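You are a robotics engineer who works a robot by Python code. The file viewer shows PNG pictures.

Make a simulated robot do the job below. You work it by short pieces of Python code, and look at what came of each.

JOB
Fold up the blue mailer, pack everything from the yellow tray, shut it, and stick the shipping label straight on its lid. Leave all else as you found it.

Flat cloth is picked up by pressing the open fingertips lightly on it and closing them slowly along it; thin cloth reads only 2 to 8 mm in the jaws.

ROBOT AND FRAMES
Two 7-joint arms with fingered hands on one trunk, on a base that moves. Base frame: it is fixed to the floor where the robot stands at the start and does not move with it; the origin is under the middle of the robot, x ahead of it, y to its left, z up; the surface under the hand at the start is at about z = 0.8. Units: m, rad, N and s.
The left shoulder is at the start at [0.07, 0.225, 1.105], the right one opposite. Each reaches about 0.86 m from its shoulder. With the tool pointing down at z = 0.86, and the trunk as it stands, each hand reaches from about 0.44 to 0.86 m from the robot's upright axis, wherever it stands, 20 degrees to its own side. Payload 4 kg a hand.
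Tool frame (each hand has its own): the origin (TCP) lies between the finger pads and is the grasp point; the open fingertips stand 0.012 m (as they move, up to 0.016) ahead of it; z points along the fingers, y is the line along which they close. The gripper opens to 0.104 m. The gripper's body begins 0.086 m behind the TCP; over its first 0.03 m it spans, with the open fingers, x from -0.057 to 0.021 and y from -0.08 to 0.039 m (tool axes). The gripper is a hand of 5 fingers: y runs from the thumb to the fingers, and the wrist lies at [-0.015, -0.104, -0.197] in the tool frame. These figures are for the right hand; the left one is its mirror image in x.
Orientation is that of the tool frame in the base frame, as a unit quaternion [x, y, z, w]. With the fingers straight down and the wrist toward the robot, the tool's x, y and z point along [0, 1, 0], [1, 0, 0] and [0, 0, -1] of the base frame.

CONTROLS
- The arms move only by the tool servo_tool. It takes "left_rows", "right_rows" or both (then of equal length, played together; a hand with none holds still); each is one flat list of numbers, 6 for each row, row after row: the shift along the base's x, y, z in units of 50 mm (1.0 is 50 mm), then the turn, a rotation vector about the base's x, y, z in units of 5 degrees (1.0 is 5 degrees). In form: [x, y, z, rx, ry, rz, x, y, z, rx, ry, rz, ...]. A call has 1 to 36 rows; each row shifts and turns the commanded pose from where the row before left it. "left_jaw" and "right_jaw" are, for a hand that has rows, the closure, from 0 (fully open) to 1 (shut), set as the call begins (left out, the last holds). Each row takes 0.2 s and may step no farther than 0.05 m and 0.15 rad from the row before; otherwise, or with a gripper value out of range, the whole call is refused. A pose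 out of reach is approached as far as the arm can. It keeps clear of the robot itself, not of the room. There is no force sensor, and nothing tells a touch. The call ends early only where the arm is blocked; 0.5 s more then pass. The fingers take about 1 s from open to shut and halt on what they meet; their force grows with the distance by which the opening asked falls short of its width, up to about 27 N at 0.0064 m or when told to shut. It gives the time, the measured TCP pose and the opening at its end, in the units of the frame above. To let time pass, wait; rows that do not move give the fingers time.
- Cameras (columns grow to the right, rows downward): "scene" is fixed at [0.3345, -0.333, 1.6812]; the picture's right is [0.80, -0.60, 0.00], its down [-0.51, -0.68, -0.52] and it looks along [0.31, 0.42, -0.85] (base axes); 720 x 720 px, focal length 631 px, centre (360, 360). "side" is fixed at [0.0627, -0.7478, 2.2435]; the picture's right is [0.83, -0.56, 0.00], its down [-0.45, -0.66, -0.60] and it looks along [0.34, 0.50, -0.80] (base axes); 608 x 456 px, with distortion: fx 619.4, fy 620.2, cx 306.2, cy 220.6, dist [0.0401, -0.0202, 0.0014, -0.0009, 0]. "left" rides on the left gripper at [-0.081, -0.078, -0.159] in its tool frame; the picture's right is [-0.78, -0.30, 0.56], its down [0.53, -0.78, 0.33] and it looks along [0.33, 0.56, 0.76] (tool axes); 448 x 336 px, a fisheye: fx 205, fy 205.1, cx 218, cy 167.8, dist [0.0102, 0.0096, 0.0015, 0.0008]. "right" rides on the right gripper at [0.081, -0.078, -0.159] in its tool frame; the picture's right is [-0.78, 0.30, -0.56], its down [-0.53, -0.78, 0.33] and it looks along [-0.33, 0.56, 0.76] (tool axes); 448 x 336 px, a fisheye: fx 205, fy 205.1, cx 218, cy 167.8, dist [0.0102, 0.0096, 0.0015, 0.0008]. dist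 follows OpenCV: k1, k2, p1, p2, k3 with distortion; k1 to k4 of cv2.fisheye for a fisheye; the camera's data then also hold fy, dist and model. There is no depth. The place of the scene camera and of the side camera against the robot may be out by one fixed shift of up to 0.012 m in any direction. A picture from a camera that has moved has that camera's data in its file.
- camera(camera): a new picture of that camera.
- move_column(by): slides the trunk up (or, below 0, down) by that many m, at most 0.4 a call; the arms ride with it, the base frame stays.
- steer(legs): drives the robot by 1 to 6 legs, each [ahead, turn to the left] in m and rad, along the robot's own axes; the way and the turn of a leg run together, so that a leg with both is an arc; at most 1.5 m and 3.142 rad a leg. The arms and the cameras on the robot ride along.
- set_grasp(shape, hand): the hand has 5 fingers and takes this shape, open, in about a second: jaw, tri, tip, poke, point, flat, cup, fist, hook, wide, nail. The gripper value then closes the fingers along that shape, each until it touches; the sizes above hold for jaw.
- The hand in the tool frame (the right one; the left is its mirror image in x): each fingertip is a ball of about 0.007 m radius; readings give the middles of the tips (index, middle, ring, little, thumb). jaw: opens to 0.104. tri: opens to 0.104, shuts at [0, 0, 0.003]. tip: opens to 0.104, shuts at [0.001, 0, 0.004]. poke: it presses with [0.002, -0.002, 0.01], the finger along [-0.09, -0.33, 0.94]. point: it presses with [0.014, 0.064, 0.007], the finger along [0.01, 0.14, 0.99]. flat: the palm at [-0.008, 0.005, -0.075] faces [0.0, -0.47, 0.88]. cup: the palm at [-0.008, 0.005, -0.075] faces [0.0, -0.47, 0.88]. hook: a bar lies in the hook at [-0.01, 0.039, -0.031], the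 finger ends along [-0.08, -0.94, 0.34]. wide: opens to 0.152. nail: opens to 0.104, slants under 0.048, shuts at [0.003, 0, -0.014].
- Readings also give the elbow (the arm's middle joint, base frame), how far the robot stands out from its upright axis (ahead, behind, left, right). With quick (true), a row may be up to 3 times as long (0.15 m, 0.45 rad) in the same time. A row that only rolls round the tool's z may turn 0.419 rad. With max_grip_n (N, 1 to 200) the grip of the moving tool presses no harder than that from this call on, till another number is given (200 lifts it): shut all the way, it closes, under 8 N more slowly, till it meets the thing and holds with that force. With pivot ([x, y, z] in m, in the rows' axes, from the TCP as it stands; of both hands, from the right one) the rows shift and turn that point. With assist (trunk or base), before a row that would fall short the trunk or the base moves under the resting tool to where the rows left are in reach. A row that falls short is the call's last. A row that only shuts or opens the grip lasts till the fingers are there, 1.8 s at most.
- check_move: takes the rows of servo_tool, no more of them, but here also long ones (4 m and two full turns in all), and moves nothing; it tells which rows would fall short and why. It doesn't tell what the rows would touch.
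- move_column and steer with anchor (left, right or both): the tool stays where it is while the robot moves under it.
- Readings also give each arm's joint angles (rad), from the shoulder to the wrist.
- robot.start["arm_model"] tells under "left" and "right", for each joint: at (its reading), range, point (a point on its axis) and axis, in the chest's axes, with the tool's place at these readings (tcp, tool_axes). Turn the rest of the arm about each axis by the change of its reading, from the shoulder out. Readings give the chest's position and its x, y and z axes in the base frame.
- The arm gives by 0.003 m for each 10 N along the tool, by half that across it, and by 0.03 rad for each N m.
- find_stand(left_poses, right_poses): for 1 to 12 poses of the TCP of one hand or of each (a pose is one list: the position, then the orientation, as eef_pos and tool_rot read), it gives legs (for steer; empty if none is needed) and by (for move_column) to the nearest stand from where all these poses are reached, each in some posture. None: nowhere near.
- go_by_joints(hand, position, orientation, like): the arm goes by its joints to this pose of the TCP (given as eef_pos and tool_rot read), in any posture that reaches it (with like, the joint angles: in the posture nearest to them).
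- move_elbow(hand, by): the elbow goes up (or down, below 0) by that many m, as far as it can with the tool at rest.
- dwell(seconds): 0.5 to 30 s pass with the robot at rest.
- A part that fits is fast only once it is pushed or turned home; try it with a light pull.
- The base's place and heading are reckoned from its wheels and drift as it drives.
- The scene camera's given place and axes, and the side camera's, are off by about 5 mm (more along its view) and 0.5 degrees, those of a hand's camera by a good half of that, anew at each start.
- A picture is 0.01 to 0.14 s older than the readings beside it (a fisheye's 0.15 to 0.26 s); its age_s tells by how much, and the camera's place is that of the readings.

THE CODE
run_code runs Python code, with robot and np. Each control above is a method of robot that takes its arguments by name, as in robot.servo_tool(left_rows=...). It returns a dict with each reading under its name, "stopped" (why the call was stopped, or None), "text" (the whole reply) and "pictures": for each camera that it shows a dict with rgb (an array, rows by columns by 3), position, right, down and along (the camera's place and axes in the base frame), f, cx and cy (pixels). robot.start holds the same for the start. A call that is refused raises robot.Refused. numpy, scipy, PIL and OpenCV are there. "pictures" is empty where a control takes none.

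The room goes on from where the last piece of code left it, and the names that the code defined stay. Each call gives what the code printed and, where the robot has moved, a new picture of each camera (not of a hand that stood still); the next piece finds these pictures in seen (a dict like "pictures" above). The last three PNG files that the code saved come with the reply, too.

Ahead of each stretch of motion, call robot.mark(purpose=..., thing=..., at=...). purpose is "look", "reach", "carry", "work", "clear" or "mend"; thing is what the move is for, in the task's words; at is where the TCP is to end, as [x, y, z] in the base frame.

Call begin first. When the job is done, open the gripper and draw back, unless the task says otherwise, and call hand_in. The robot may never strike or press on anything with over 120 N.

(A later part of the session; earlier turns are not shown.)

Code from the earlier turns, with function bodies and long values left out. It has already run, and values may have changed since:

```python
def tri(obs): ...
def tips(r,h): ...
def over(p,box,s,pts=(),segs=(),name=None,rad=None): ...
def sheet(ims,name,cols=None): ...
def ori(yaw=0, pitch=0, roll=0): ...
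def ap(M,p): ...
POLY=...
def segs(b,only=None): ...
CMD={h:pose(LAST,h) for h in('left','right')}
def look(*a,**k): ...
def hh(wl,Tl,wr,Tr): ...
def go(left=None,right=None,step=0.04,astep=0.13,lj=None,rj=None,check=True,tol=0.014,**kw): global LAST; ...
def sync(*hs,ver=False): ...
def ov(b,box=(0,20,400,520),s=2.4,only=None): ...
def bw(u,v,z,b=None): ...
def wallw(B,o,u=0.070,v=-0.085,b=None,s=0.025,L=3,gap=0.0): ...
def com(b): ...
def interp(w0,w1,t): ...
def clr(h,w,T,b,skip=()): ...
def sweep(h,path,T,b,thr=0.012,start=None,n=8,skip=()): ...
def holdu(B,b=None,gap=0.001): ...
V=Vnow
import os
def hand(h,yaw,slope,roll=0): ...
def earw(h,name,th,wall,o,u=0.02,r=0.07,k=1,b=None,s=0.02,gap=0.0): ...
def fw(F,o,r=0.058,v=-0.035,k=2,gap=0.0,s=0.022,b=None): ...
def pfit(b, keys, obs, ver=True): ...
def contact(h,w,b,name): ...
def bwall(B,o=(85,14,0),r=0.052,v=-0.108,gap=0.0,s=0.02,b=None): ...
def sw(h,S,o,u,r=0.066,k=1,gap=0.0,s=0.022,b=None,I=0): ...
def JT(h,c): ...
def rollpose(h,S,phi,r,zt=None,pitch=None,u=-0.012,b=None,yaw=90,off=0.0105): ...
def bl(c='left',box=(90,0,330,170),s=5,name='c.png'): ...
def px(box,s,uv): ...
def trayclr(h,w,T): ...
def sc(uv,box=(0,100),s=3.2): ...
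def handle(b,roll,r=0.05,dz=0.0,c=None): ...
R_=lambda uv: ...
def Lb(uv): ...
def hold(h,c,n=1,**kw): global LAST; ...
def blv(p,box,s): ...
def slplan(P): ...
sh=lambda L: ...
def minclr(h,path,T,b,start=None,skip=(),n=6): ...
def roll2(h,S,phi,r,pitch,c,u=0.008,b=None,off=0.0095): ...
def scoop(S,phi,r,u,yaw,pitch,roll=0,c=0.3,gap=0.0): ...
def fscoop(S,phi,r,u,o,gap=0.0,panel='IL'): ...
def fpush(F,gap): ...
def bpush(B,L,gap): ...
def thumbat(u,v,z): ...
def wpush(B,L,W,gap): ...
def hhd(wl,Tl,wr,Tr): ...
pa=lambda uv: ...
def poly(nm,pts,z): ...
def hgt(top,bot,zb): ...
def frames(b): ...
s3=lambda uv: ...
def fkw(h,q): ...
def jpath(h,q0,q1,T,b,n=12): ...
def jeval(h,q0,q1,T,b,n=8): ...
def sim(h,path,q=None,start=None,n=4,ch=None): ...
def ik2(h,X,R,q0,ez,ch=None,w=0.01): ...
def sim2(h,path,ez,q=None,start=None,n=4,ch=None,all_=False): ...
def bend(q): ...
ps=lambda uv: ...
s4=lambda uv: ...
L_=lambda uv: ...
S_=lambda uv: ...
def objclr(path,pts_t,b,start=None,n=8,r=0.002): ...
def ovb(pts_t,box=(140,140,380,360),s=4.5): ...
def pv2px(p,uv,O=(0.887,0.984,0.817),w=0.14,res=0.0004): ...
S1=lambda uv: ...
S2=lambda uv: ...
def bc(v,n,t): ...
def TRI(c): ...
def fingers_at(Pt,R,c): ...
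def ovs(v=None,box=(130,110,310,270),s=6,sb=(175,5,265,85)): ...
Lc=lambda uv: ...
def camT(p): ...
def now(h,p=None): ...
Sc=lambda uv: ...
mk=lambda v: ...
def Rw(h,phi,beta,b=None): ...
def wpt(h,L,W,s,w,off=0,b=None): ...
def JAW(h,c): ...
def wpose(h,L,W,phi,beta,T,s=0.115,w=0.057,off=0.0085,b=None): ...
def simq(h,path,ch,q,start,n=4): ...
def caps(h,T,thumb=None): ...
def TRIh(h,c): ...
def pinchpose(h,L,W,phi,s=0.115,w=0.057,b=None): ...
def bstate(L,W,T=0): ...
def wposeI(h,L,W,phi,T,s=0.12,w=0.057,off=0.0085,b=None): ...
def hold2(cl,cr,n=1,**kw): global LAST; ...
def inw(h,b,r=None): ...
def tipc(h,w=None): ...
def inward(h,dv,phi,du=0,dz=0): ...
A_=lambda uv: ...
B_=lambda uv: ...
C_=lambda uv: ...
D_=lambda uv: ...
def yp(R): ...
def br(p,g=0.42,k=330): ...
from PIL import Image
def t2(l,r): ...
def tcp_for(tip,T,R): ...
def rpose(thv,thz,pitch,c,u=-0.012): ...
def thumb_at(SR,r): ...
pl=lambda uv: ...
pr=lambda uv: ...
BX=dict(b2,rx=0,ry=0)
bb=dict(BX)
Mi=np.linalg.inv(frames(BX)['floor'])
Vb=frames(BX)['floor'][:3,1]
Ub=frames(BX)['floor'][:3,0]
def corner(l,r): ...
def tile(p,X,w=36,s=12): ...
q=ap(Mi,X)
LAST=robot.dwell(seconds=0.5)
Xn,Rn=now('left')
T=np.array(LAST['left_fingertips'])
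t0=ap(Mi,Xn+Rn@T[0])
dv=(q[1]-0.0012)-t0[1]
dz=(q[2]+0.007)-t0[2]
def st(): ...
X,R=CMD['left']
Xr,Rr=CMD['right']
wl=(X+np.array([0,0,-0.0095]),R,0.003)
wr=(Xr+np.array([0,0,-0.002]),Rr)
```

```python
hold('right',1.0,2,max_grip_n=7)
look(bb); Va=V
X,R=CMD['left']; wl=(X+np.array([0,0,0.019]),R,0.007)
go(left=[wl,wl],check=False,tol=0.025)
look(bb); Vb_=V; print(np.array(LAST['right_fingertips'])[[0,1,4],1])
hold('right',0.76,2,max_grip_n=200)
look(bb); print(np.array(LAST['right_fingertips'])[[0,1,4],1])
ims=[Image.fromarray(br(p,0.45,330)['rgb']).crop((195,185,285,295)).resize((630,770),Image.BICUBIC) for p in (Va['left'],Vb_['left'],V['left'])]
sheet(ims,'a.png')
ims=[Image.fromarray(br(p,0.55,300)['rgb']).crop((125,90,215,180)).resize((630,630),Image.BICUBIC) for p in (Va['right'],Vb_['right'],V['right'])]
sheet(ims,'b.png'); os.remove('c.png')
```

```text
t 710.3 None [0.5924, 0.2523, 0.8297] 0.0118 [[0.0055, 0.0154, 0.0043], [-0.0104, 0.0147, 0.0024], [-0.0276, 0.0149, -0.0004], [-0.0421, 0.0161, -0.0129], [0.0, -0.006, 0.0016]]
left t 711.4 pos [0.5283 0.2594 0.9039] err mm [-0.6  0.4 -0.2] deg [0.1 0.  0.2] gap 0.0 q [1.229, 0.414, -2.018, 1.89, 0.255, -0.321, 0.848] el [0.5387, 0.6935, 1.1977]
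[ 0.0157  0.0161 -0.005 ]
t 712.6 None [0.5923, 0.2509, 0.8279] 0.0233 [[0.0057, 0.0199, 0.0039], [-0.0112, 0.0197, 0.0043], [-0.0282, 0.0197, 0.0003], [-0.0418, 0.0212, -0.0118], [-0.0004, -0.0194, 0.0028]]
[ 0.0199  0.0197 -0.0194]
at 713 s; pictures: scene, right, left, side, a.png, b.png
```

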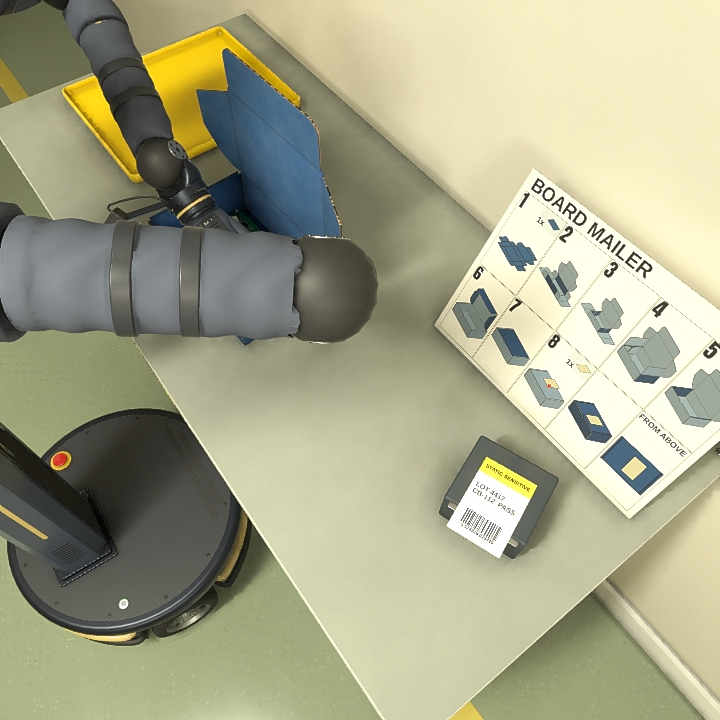

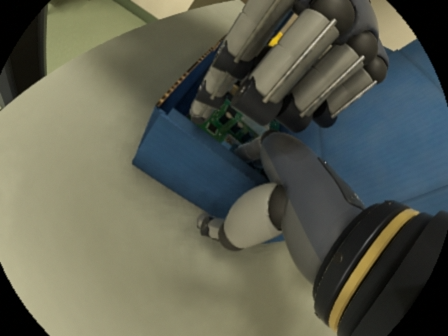

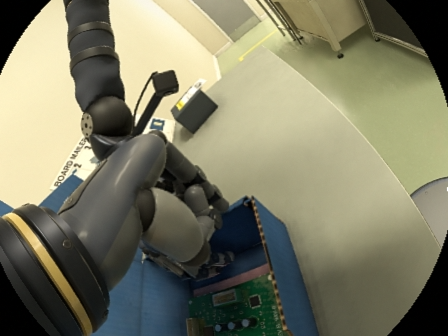

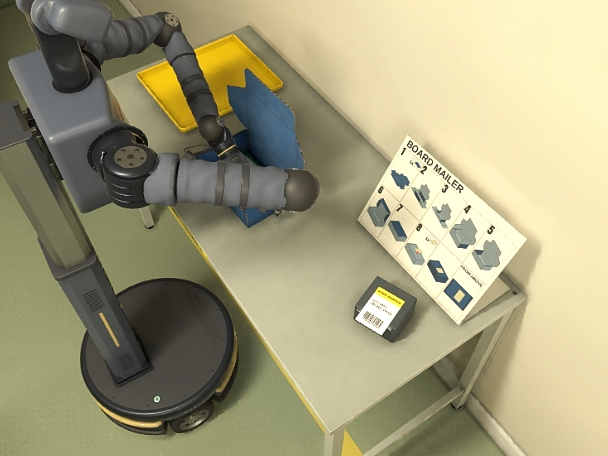

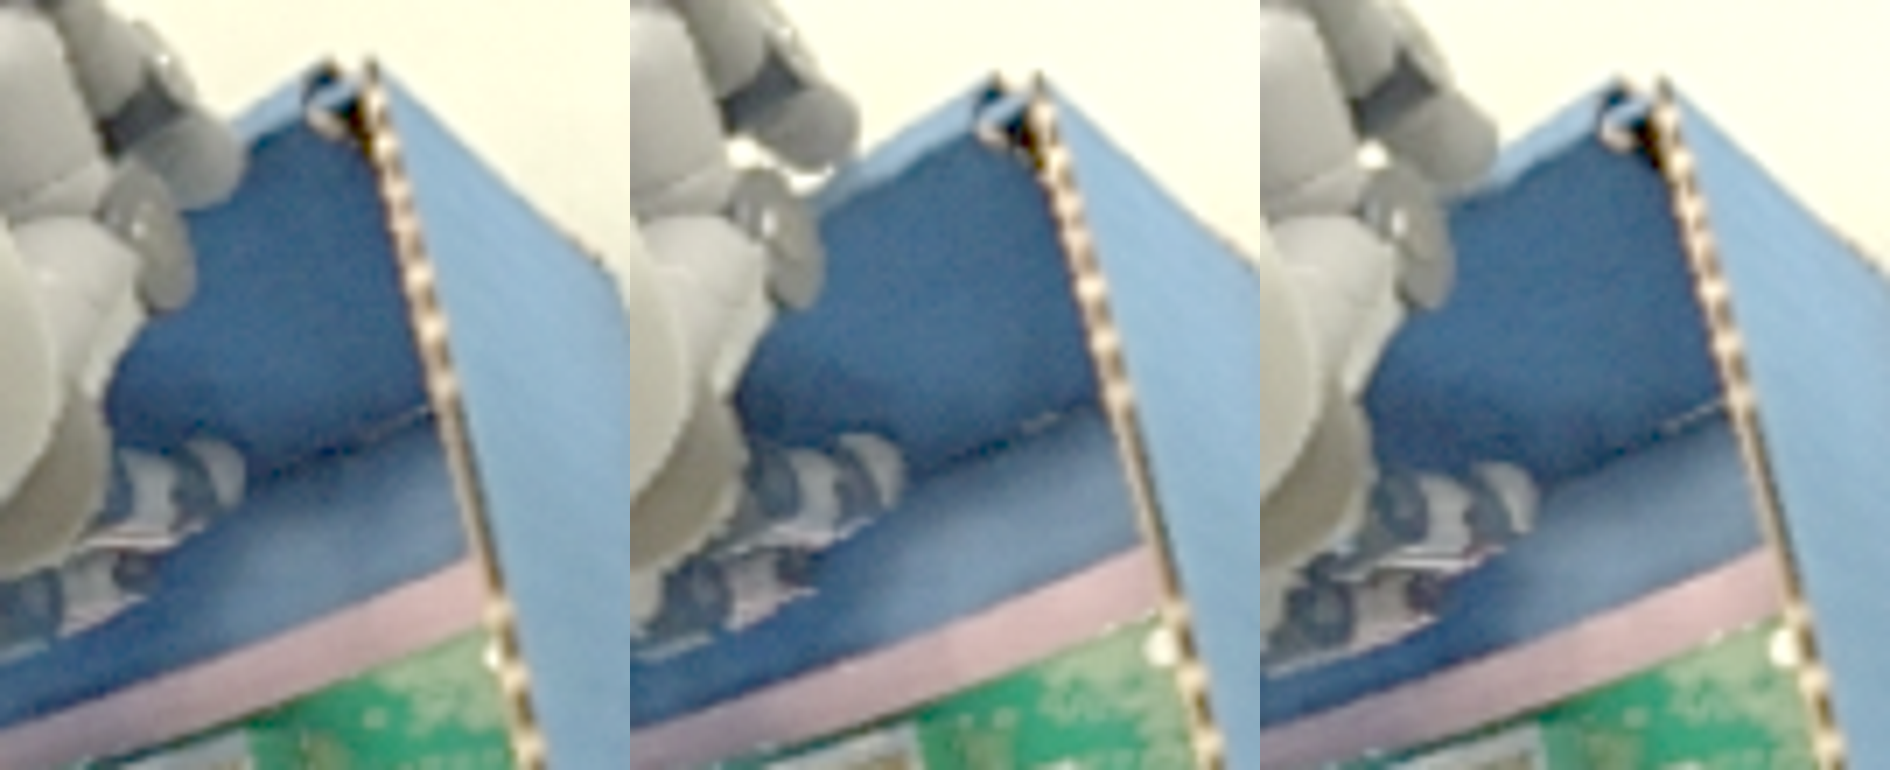

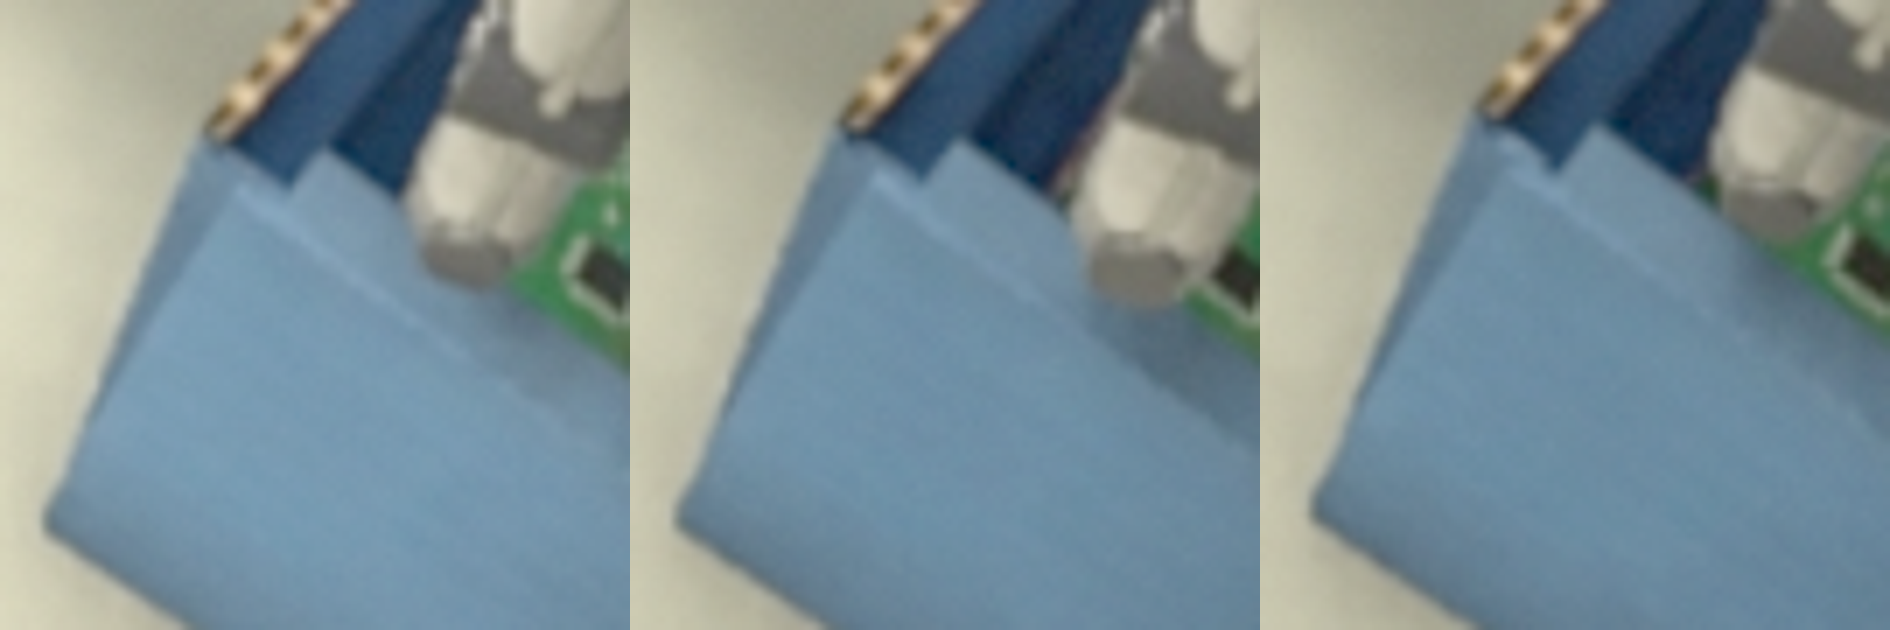

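```python
TP=np.array(LAST['left_fingertips'])
Rh=ori(-66,12,4); Xh=bw(0.004,0.058,0.829)-Rh@TP[0]
X,R=CMD['left']
a1=(X+np.array([0,0.01,0.012]),R); a2=(bw(-0.035,-0.04,0.91),interp(CMD['left'],(Xh,Rh),0.55)[1]); a3=(Xh+np.array([0,0,0.022]),Rh)
sweep('left',[a1,a2,a3,(Xh,Rh)],TP,BX,0.012); sim('left',[a1,a2,a3,(Xh,Rh)])
XR_,RR_=CMD['right']; rr0=(XR_+0.005*Vb+np.array([0,0,0.004]),RR_); rr=(XR_+0.010*Vb+np.array([0,0,0.024]),RR_)
robot.mark(purpose='mend',thing='circuit board, back to the middle of the mailer',at=[float(x) for x in Xh-0.028*Vb])
go(left=[a1,a2,a3],right=[rr0,rr,rr],step=0.035)
look(bb)
over(br(V['left'],0.6,290),(120,0,380,336),4.5,np.vstack([tips(LAST,'left'),tips(LAST,'right')]),segs(bb,['F','B','floor','L']),'a.png',rad=.007)
over(br(V['right'],0.6,290),(100,20,360,280),5,np.vstack([tips(LAST,'left'),tips(LAST,'right')]),segs(bb,['F','B','floor','L']),'b.png',rad=.007); os.remove('c.png')
```

```text
l 0 [0.529 0.269 0.916] SR:f0 12i@0.1 | IR:f0 10o@0.1
l 1 [0.557 0.346 0.91 ] 
l 2 [0.588 0.449 0.854] 
l 3 [0.588 0.449 0.832] 
[0.529 0.269 0.916] [ 1.26  0.44 -2.03  1.93  0.27 -0.32  0.85] 0.0 el [0.54 0.71 1.21]
[0.557 0.346 0.91 ] [ 1.24  0.66 -2.01  2.02  0.23 -0.38  0.88] 0.0 el [0.51 0.77 1.21]
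[0.588 0.449 0.854] [ 1.1   0.87 -1.97  1.9   0.12 -0.24  0.88] 0.0 el [0.46 0.83 1.2 ]
[0.588 0.449 0.832] [ 1.02  0.85 -1.92  1.84  0.08 -0.22  0.88] 0.0 el [0.45 0.82 1.18]
8 rows: every row is in reach
left t 715.4 pos [0.5872 0.4451 0.8542] err mm [-1.2 -3.4  0.3] deg [ 0.1 -0.1  0.2] gap 0.0 q [1.1, 0.871, -1.965, 1.915, 0.112, -0.26, 0.887] el [0.4593, 0.8257, 1.2022]
right t 715.4 pos [0.5899 0.2636 0.8505] err mm [-1.3  1.1 -3.4] deg [ 0.2 -0.1  0.2] gap 0.0241 q [1.499, 0.531, -2.368, 1.613, -0.51, 0.353, 1.534] el [0.5072, -0.0277, 1.2739]
at 715 s; pictures: scene, right, left, side, a.png, b.png
```

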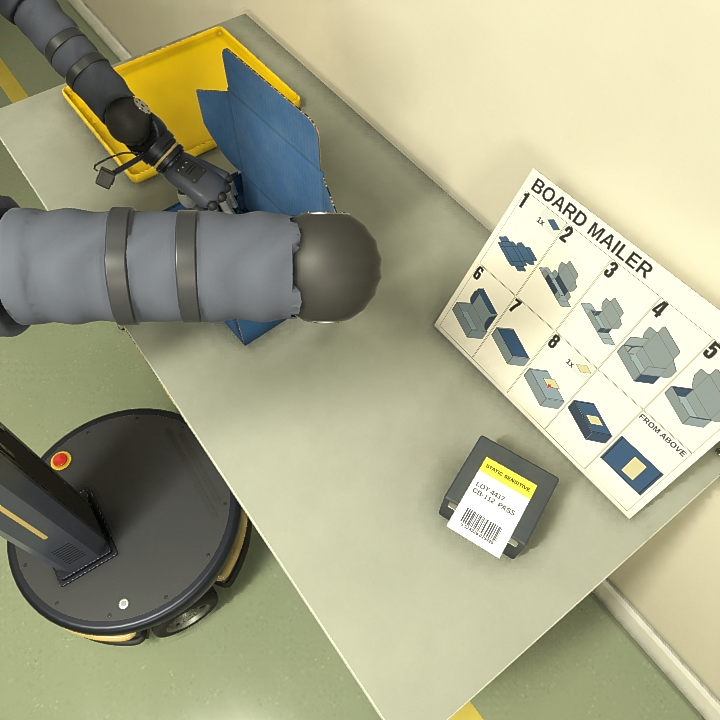

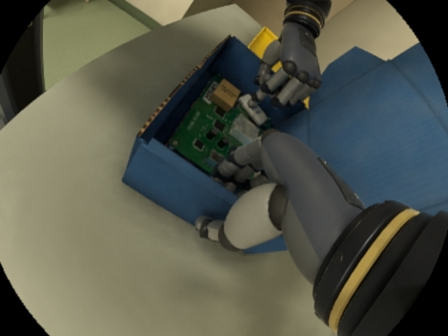

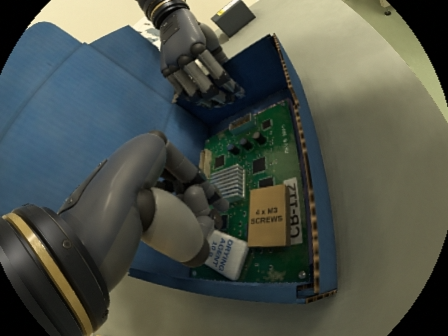

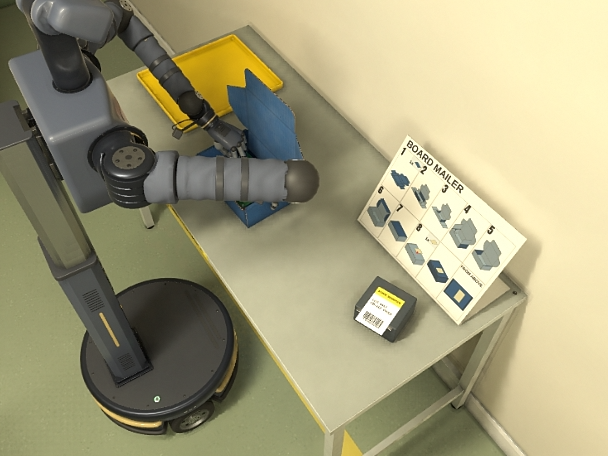

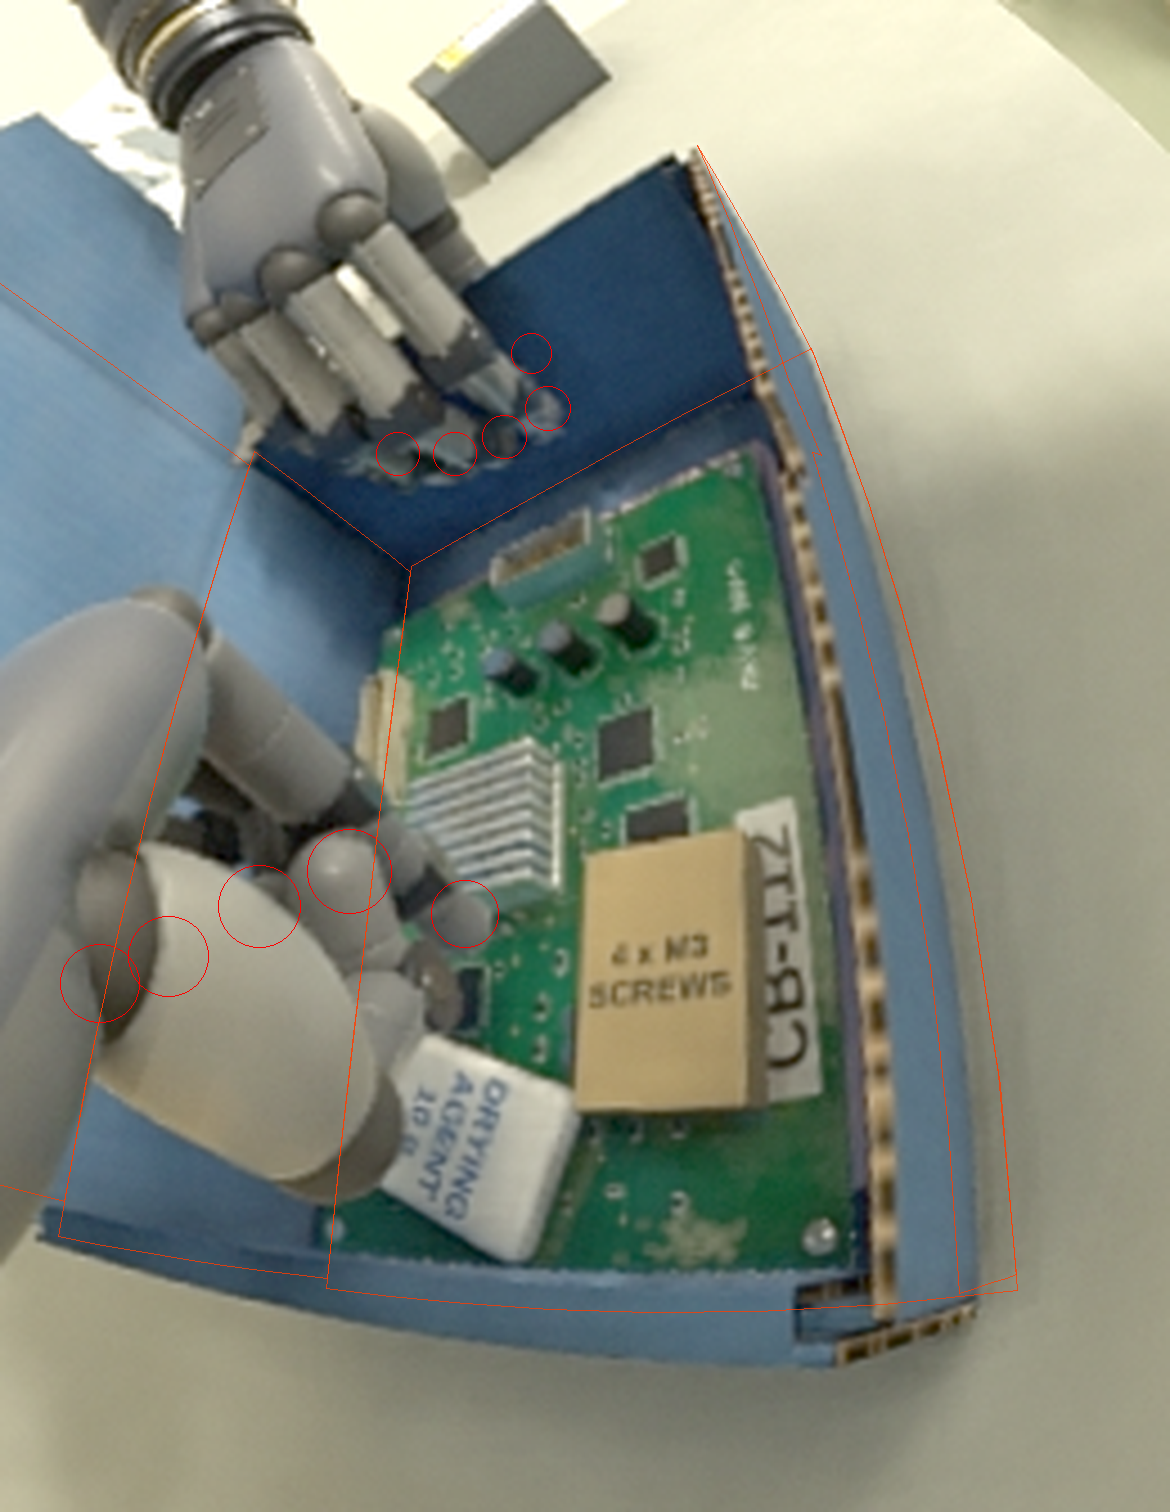

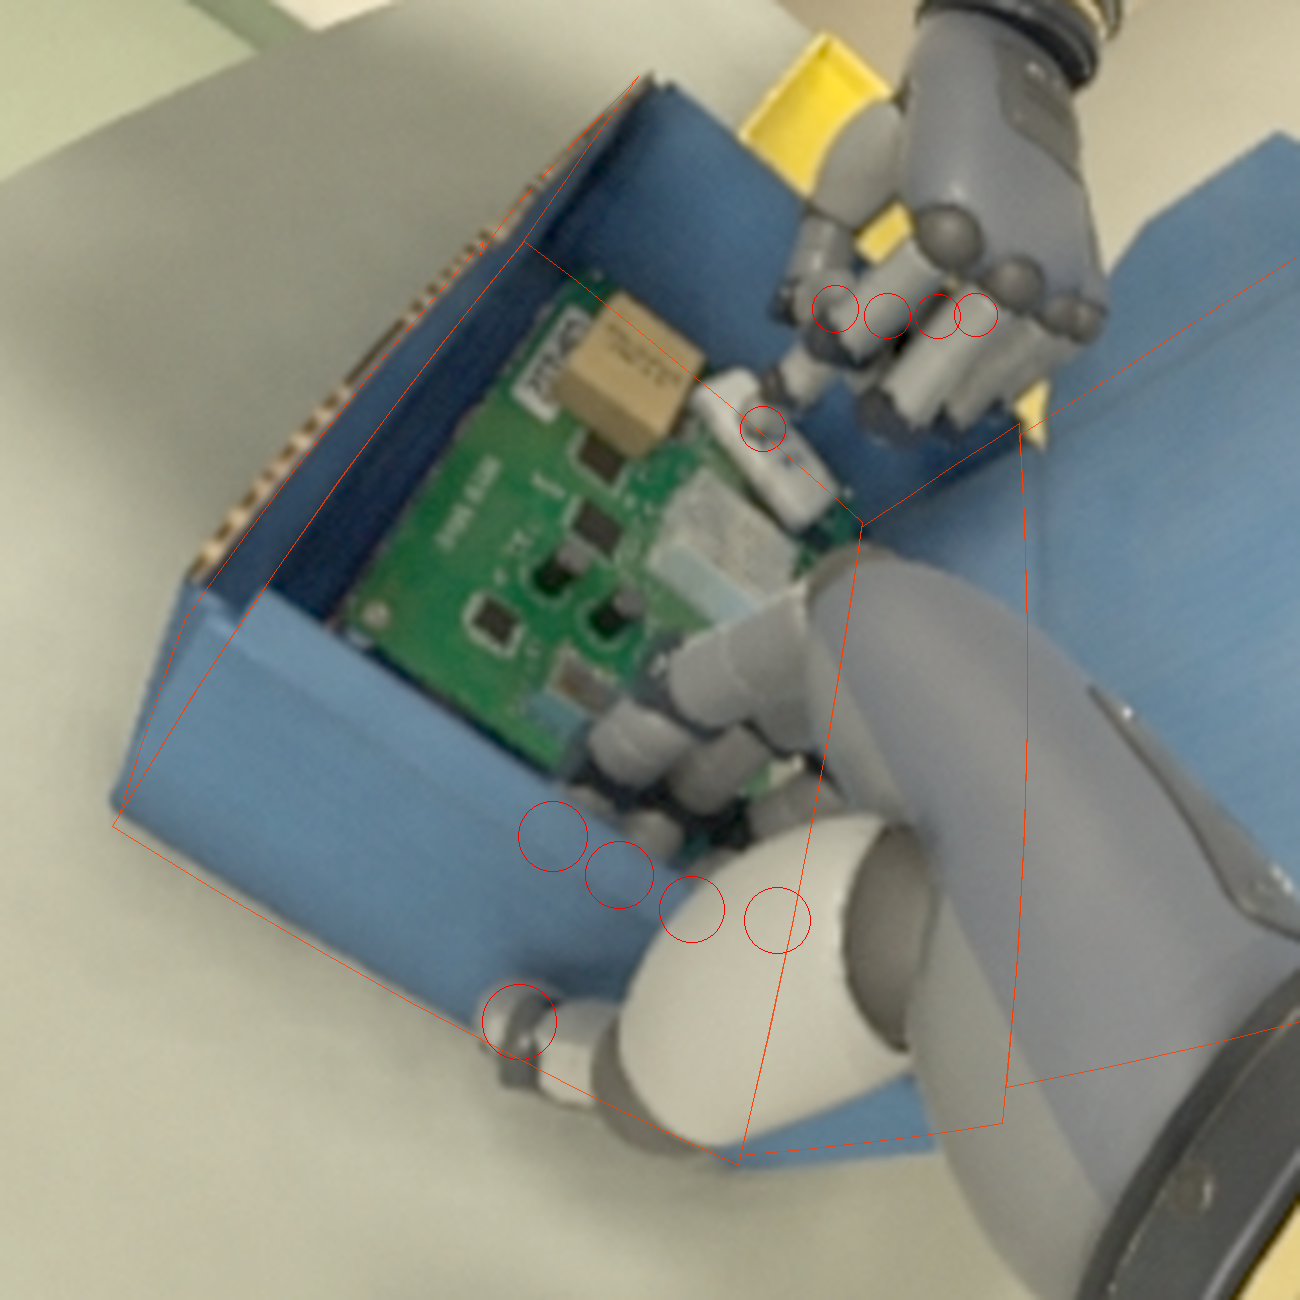

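```python
obs=[('right','floor',(-0.0905,-0.1355),pr((110,802))),('right','F',(-0.082,-0.130),pr((195,577))),('right','F',(-0.082,0.130),pr((652,74))),('right','L',(0.001,0.124),pr((1040,440))),
     ('left','F',(-0.082,-0.130),pl((695,152))),('left','F',(-0.082,0.130),pl((880,1318))),('left','floor',(-0.0905,0.1355),pl((978,1312))),('left','L',(0.001,-0.124),pl((236,460)))]
pl=lambda uv:px((120,0),4.5,uv); pr=lambda uv:px((100,20),5,uv)
obs=[('right','floor',(-0.0905,-0.1355),pr((110,802))),('right','F',(-0.082,-0.130),pr((195,577))),('right','F',(-0.082,0.130),pr((652,74))),('right','L',(0.001,0.124),pr((1040,440))),
     ('left','F',(-0.082,-0.130),pl((695,152))),('left','F',(-0.082,0.130),pl((880,1318))),('left','floor',(-0.0905,0.1355),pl((978,1312))),('left','L',(0.001,-0.124),pl((236,460)))]
BX=pfit(BX,['x','y','yaw','F'],obs); bb=dict(BX)
Mi=np.linalg.inv(frames(BX)['floor']); Vb=frames(BX)['floor'][:3,1]; Ub=frames(BX)['floor'][:3,0]
for n,l,r in [('hs front right top',(530,738),(650,548)),('hs front left top',(551,878),(706,467)),('hole FR',(733,468),(375,613)),('hole FL',(820,1236),(594,275))]:
    X,e=tri([(V['left'],pl(l)),(V['right'],pr(r))]); print(n,np.round(ap(Mi,X),4),np.round(e,1).tolist())
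Xn,Rn=now('left'); print(np.round(ap(Mi,Xn+Rn@np.array(LAST['left_fingertips'][0])),4))
Xn,Rn=now('right'); print([np.round(ap(Mi,Xn+Rn@np.array(t)),4) for t in LAST['right_fingertips']])
```

```text
{'x': 0.5918, 'y': 0.3897, 'yaw': 2.8141, 'F': 85.6309} [ 0.2  1.7  0.8  2.2  1.3  3.1 -1.1  2.   1.9 -0.3  1.4  0.9  0.4  1.9  3.3 -0.6]
hs front right top [-0.0087  0.0017  0.0315] [[4.8, -0.7], [3.8, 0.5]]
hs front left top [-0.01    0.041   0.0332] [[-1.4, 0.1], [-0.9, -0.2]]
hole FR [-0.0643 -0.0697  0.0235] [[1.6, -0.6], [1.8, 0.7]]
hole FL [-0.0673  0.1176  0.0163] [[3.0, -0.6], [1.3, 0.4]]
[-0.0031  0.0567  0.0508]
[array([-0.0161, -0.1064,  0.0483]), array([ 0.0012, -0.105 ,  0.0481]), array([ 0.0182, -0.1046,  0.0521]), array([ 0.0317, -0.103 ,  0.0643]), array([-0.0082, -0.1445,  0.0482])]
at 715 s; pictures: none, as the robot has not moved
```

```python
look(BX); ov(BX,(120,20,420,360),3.2)
print(POLY)
print(LAST['text'])
```

```text
{'floor': [(-0.0896, -0.1345), (0.0896, -0.1345), (0.0896, 0.1345), (-0.0896, 0.1345)], 'F': [(0, -0.1315), (-0.082, -0.1315), (-0.082, -0.01), (-0.072, 0), (-0.082, 0.01), (-0.082, 0.1315), (0, 0.1315)], 'B': [(0, -0.1315), (0.0833, -0.1315), (0.0833, 0.1315), (0, 0.1315)], 'L': [(0, -0.123), (0.1764, -0.123), (0.1764, 0.123), (0, 0.123)], 'T': [(0, -0.1187), (0.062, -0.1187), (0.073, -0.113), (0.077, -0.103), (0.077, 0.103), (0.073, 0.113), (0.062, 0.1187), (0, 0.1187)], 'WR': [(0.002, 0), (0.009, -0.02), (0.024, -0.039), (0.046, -0.057), (0.075, -0.075), (0.143, -0.075), (0.169, 0)], 'EFR': [(-0.003, 0), (-0.003, -0.085), (-0.064, -0.085), (-0.076, -0.06), (-0.079, 0)], 'EBR': [(0.003, 0), (0.003, -0.085), (0.064, -0.085), (0.076, -0.06), (0.079, 0)], 'SR': [(-0.0896, 0), (-0.0896, -0.0845), (0.0896, -0.0845), (0.0896, 0)], 'IR':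 [(-0.086, 0), (-0.0835, -0.082), (0.0835, -0.082), (0.086, 0)], 'WL': [(0.002, 0), (0.009, 0.02), (0.024, 0.039), (0.046, 0.057), (0.075, 0.075), (0.143, 0.075), (0.169, 0)], 'EFL': [(-0.003, 0), (-0.003, 0.085), (-0.064, 0.085), (-0.076, 0.06), (-0.079, 0)], 'EBL': [(0.003, 0), (0.003, 0.085), (0.064, 0.085), (0.076, 0.06), (0.079, 0)], 'SL': [(-0.0896, 0), (-0.0896, 0.0845), (0.0896, 0.0845), (0.0896, 0)], 'IL': [(-0.086, 0), (-0.0835, 0.082), (0.0835, 0.082), (0.086, 0)]}
time_s: 715.4
left_eef_pos: [0.5872, 0.4451, 0.8542]
left_tool_rot: [0.973, 0.205, 0.057, 0.094]
left_finger_gap: 0.0
left_shape: poke
left_fingertips: [[-0.0017, 0.0005, 0.003], [0.0094, -0.0037, -0.0475], [0.0256, -0.007, -0.0551], [0.0371, -0.0082, -0.0619], [-0.006, -0.0037, -0.0411]]
left_joint angles: [1.1, 0.871, -1.965, 1.915, 0.112, -0.26, 0.887]
left_elbow: [0.4593, 0.8257, 1.2022]
right_eef_pos: [0.5899, 0.2636, 0.8505]
right_tool_rot: [-0.043, 0.999, 0.019, 0.0]
right_finger_gap: 0.0241
right_shape: jaw
right_fingertips: [[0.0061, 0.019, 0.0041], [-0.0112, 0.0197, 0.0043], [-0.0282, 0.0197, 0.0003], [-0.0418, 0.0212, -0.0118], [-0.0004, -0.0194, 0.0028]]
right_joint angles: [1.499, 0.531, -2.368, 1.613, -0.51, 0.353, 1.534]
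right_elbow: [0.5072, -0.0277, 1.2739]
left joints allow a turn about the tool's z of: [4.887, -2.618]
right joints allow a turn about the tool's z of: [3.316, -4.538]
trunk travel left (down, up): [-0.805, 0.135]
robot x, y, heading: [0.1647, 0.3749, -0.045]
stands out: [0.504, 0.27, 0.541, 0.461]
chest position: [0.1652, 0.3709, 1.3093]
chest axes: [[0.9989, -0.0476, -0.0002], [0.0476, 0.9989, 0.0001], [0.0002, -0.0001, 1.0]]
at 715 s; pictures: c.png, a.png, b.png
```

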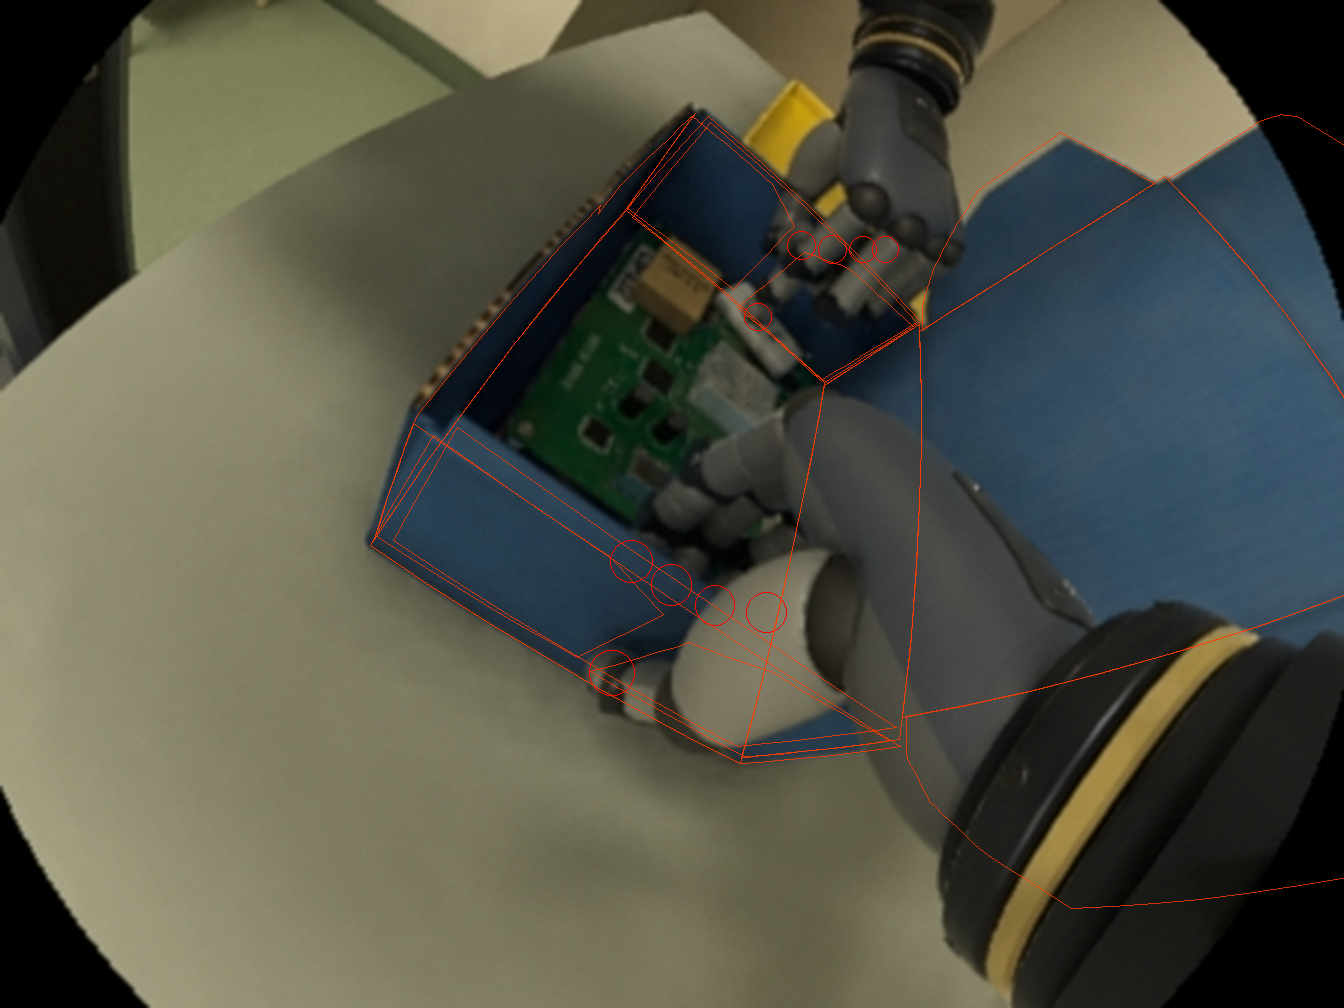

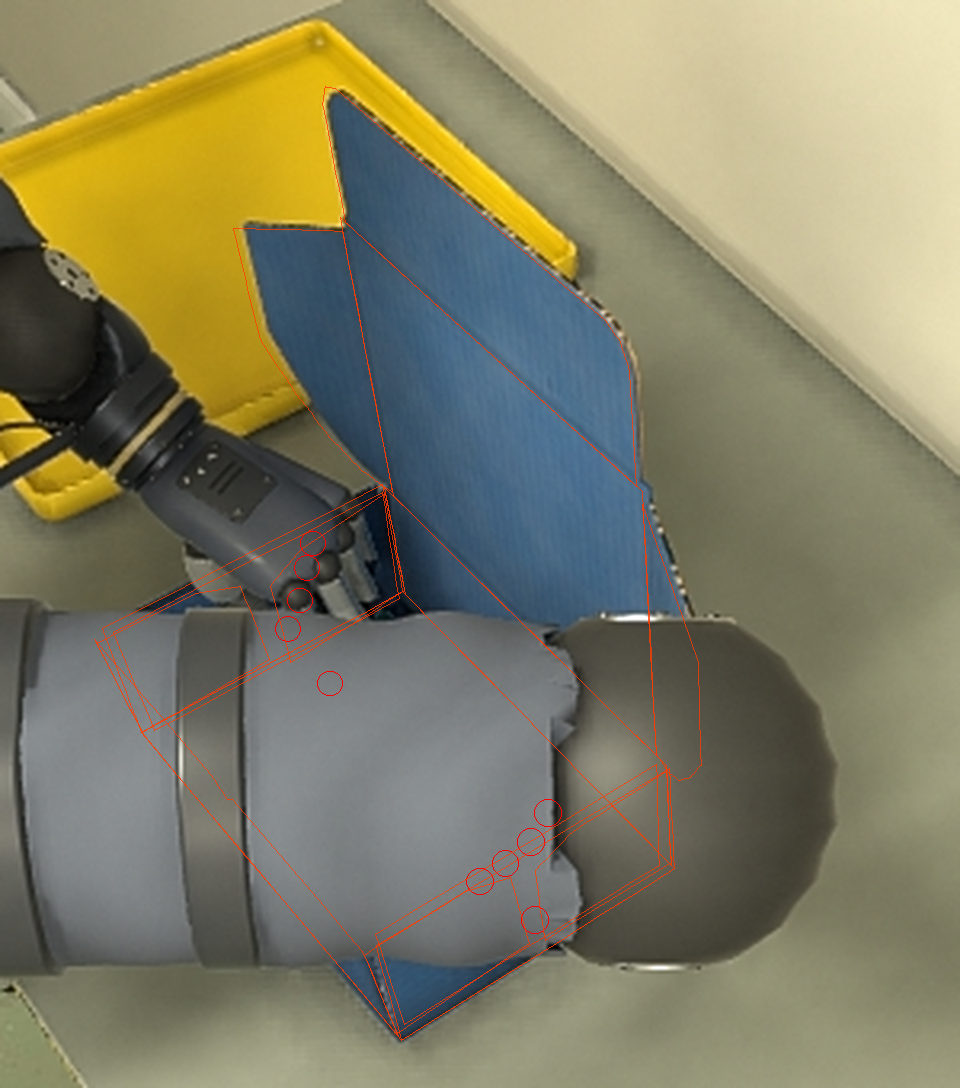

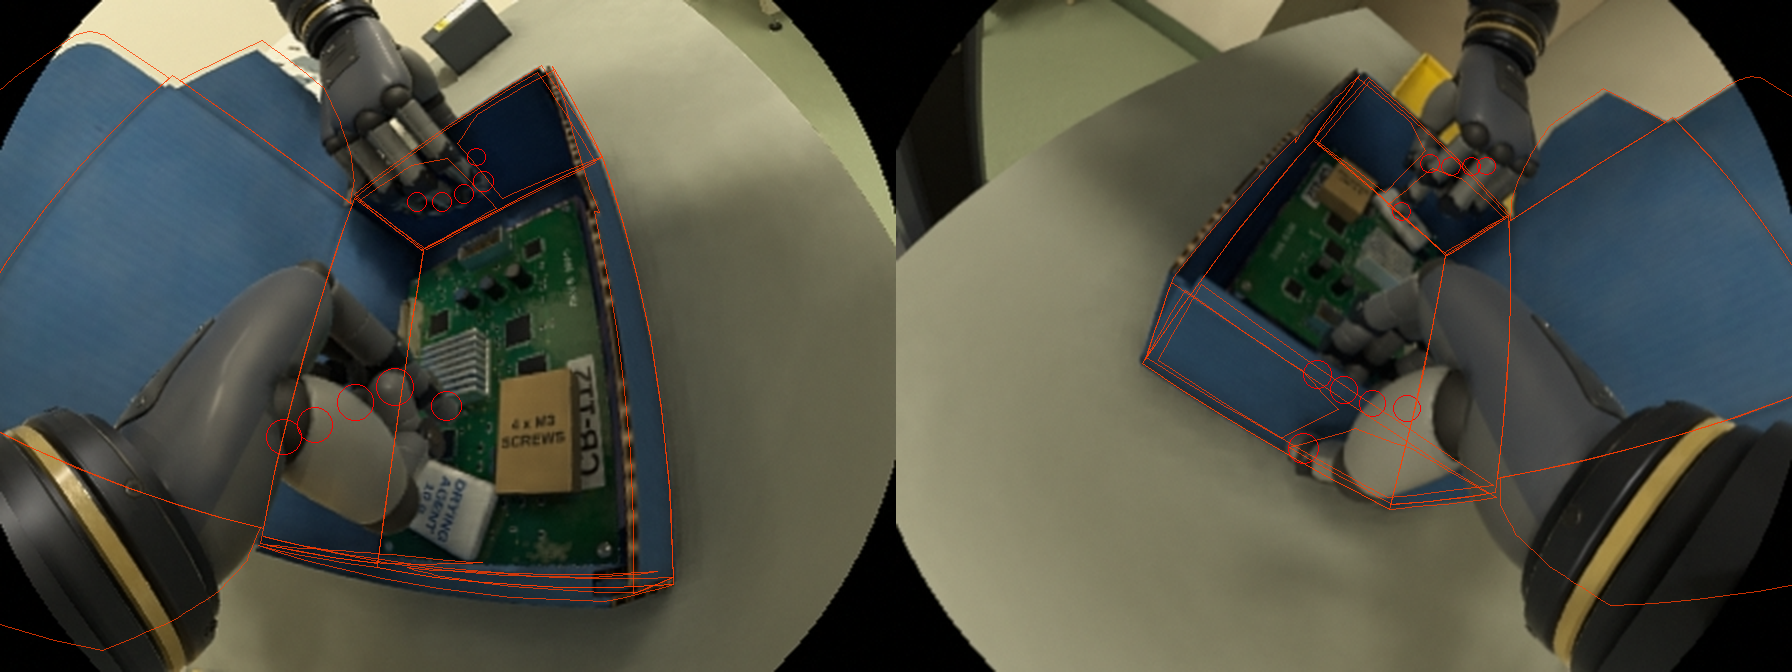

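```python
R=CMD['left'][1]; print(yp(R), CMD['left'][0], TP)
ti=np.array(TP)[0]
def lp(u,v,z): return (tcp_for(bw(u,v,z),ti,R),R)
path=[lp(0.003,0.055,0.829),lp(0.005,0.030,0.828)]
sweep('left',path,TP,BX,0.02)
print(hh(path[1],TP,CMD['right'],JAW('right',0.76)))
print(ap(Mi,tips(LAST,'left')[0]), tips(LAST,'left')[0])
pts=[bw(0.003,0.055,0.819),bw(-0.010,0.041,0.833),bw(0.032,0.041,0.833),bw(0.032,0.002,0.833),bw(-0.010,0.002,0.833)]
over(V['left'],(170,130,150,150),6,np.array(pts),(),'a.png',rad=.002)
over(V['right'],(180,70,120,120),7,np.array(pts),(),'b.png',rad=.002)
```

```text
[-66.  12.   4.] [0.5884 0.4485 0.8539] [[-0.0017  0.0005  0.003 ]
 [ 0.0094 -0.0037 -0.0475]
 [ 0.0256 -0.007  -0.0551]
 [ 0.0371 -0.0082 -0.0619]
 [-0.006  -0.0037 -0.0411]]
l 0 [0.593 0.446 0.832] floor:f0 20i@1.0 | EFL:th 19i@1.0 | IL:th 16o@0.9
l 1 [0.596 0.422 0.831] floor:f0 19i@1.0 | IL:th 19o@0.1
palm-f1 72
[-0.0028  0.054   0.0503] [0.5863 0.4435 0.8513]
Traceback (most recent call last):
  File "code353", line 9, in <module>
    over(V['left'],(170,130,150,150),6,np.array(pts),(),'a.png',rad=.002)
    ~~~~^^^^^^^^^^^^^^^^^^^^^^^^^^^^^^^^^^^^^^^^^^^^^^^^^^^^^^^^^^^^^^^^^
  File "code5", line 5, in over
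    im=Image.fromarray(p['rgb']).crop(box); im=im.resize((int(im.width*s),int(im.height*s)),Image.LANCZOS)
ValueError: Coordinate 'right' is less than 'left'
at 715 s; pictures: none, as the robot has not moved
```

```python
over(V['left'],(170,130,320,280),6,np.array(pts),(),'a.png',rad=.002)
over(V['right'],(180,70,300,190),7,np.array(pts),(),'b.png',rad=.002)
```

```text
at 715 s; pictures: a.png, b.png
```

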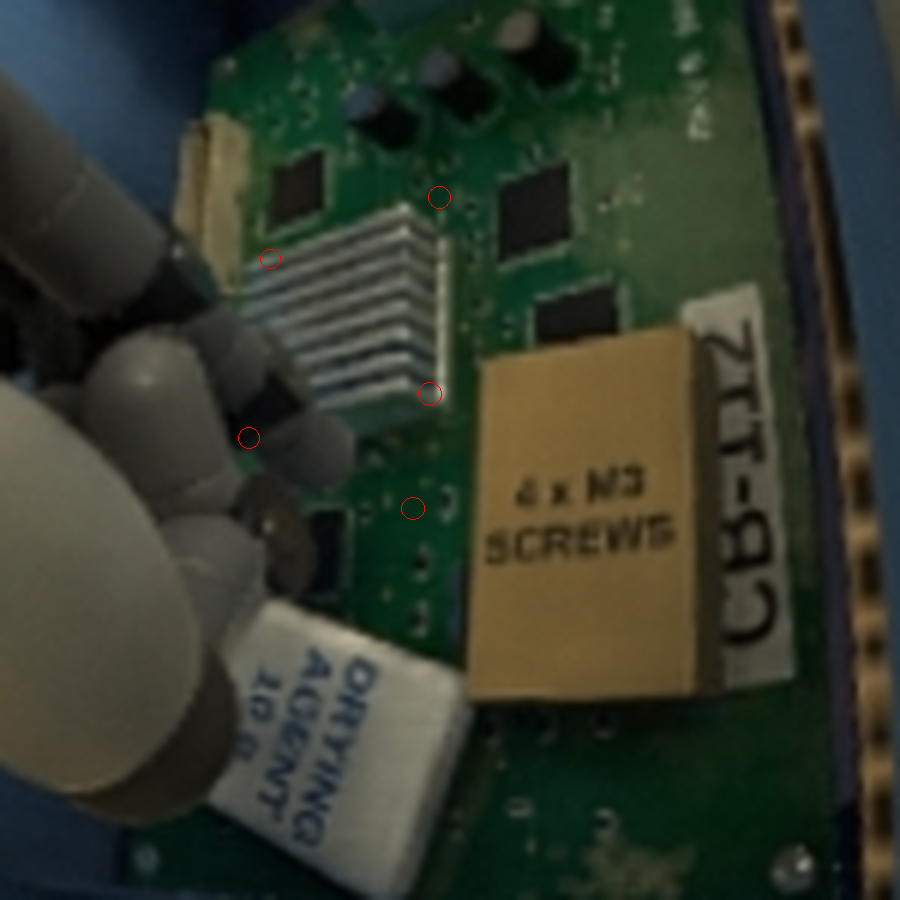

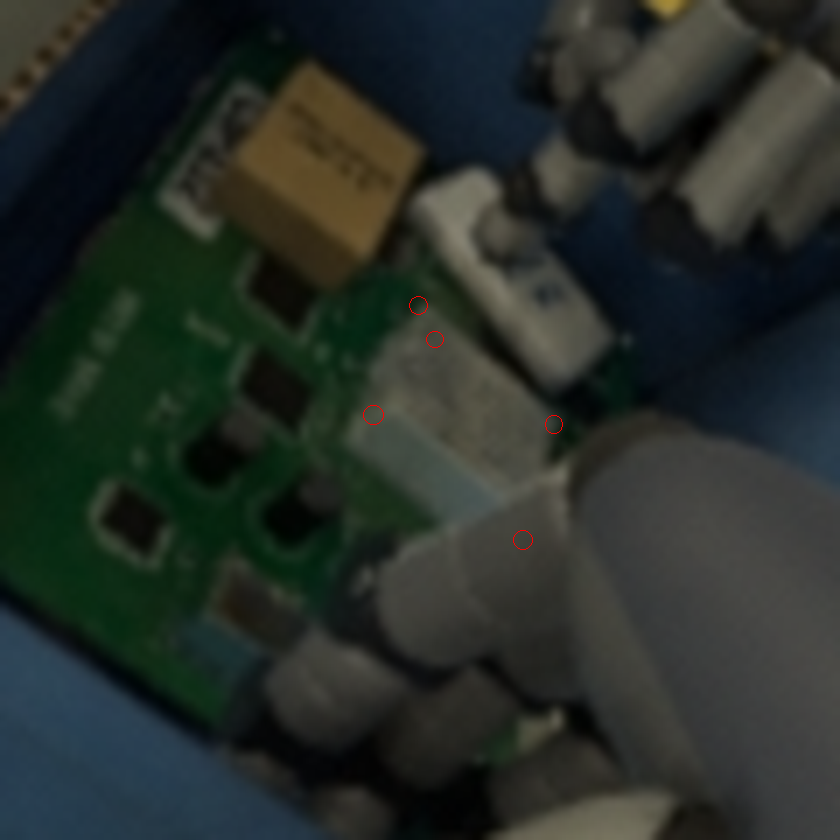

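```python
path=[lp(0.003,0.058,0.829)+(0.015,),lp(0.004,0.046,0.829)+(0.008,),lp(0.005,0.031,0.829)+(0.006,)]
robot.mark(purpose='mend',thing='circuit board',at=[float(x) for x in path[-1][0]])
go(left=path)
print(ap(Mi,tips(LAST,'left')[0]))
look(BX); ov(BX,(120,20,420,360),3.2)
```

```text
7 rows: every row is in reach
left t 717.3 pos [0.5961 0.4199 0.8318] err mm [-0.1 -2.6 -0.1] deg [ 0.1 -0.1  0.2] gap 0.0 q [1.031, 0.777, -1.918, 1.819, 0.101, -0.269, 0.888] el [0.4652, 0.7983, 1.1742]
[0.0033 0.0297 0.0288]
at 717 s; pictures: scene, left, side, c.png, a.png, b.png
```

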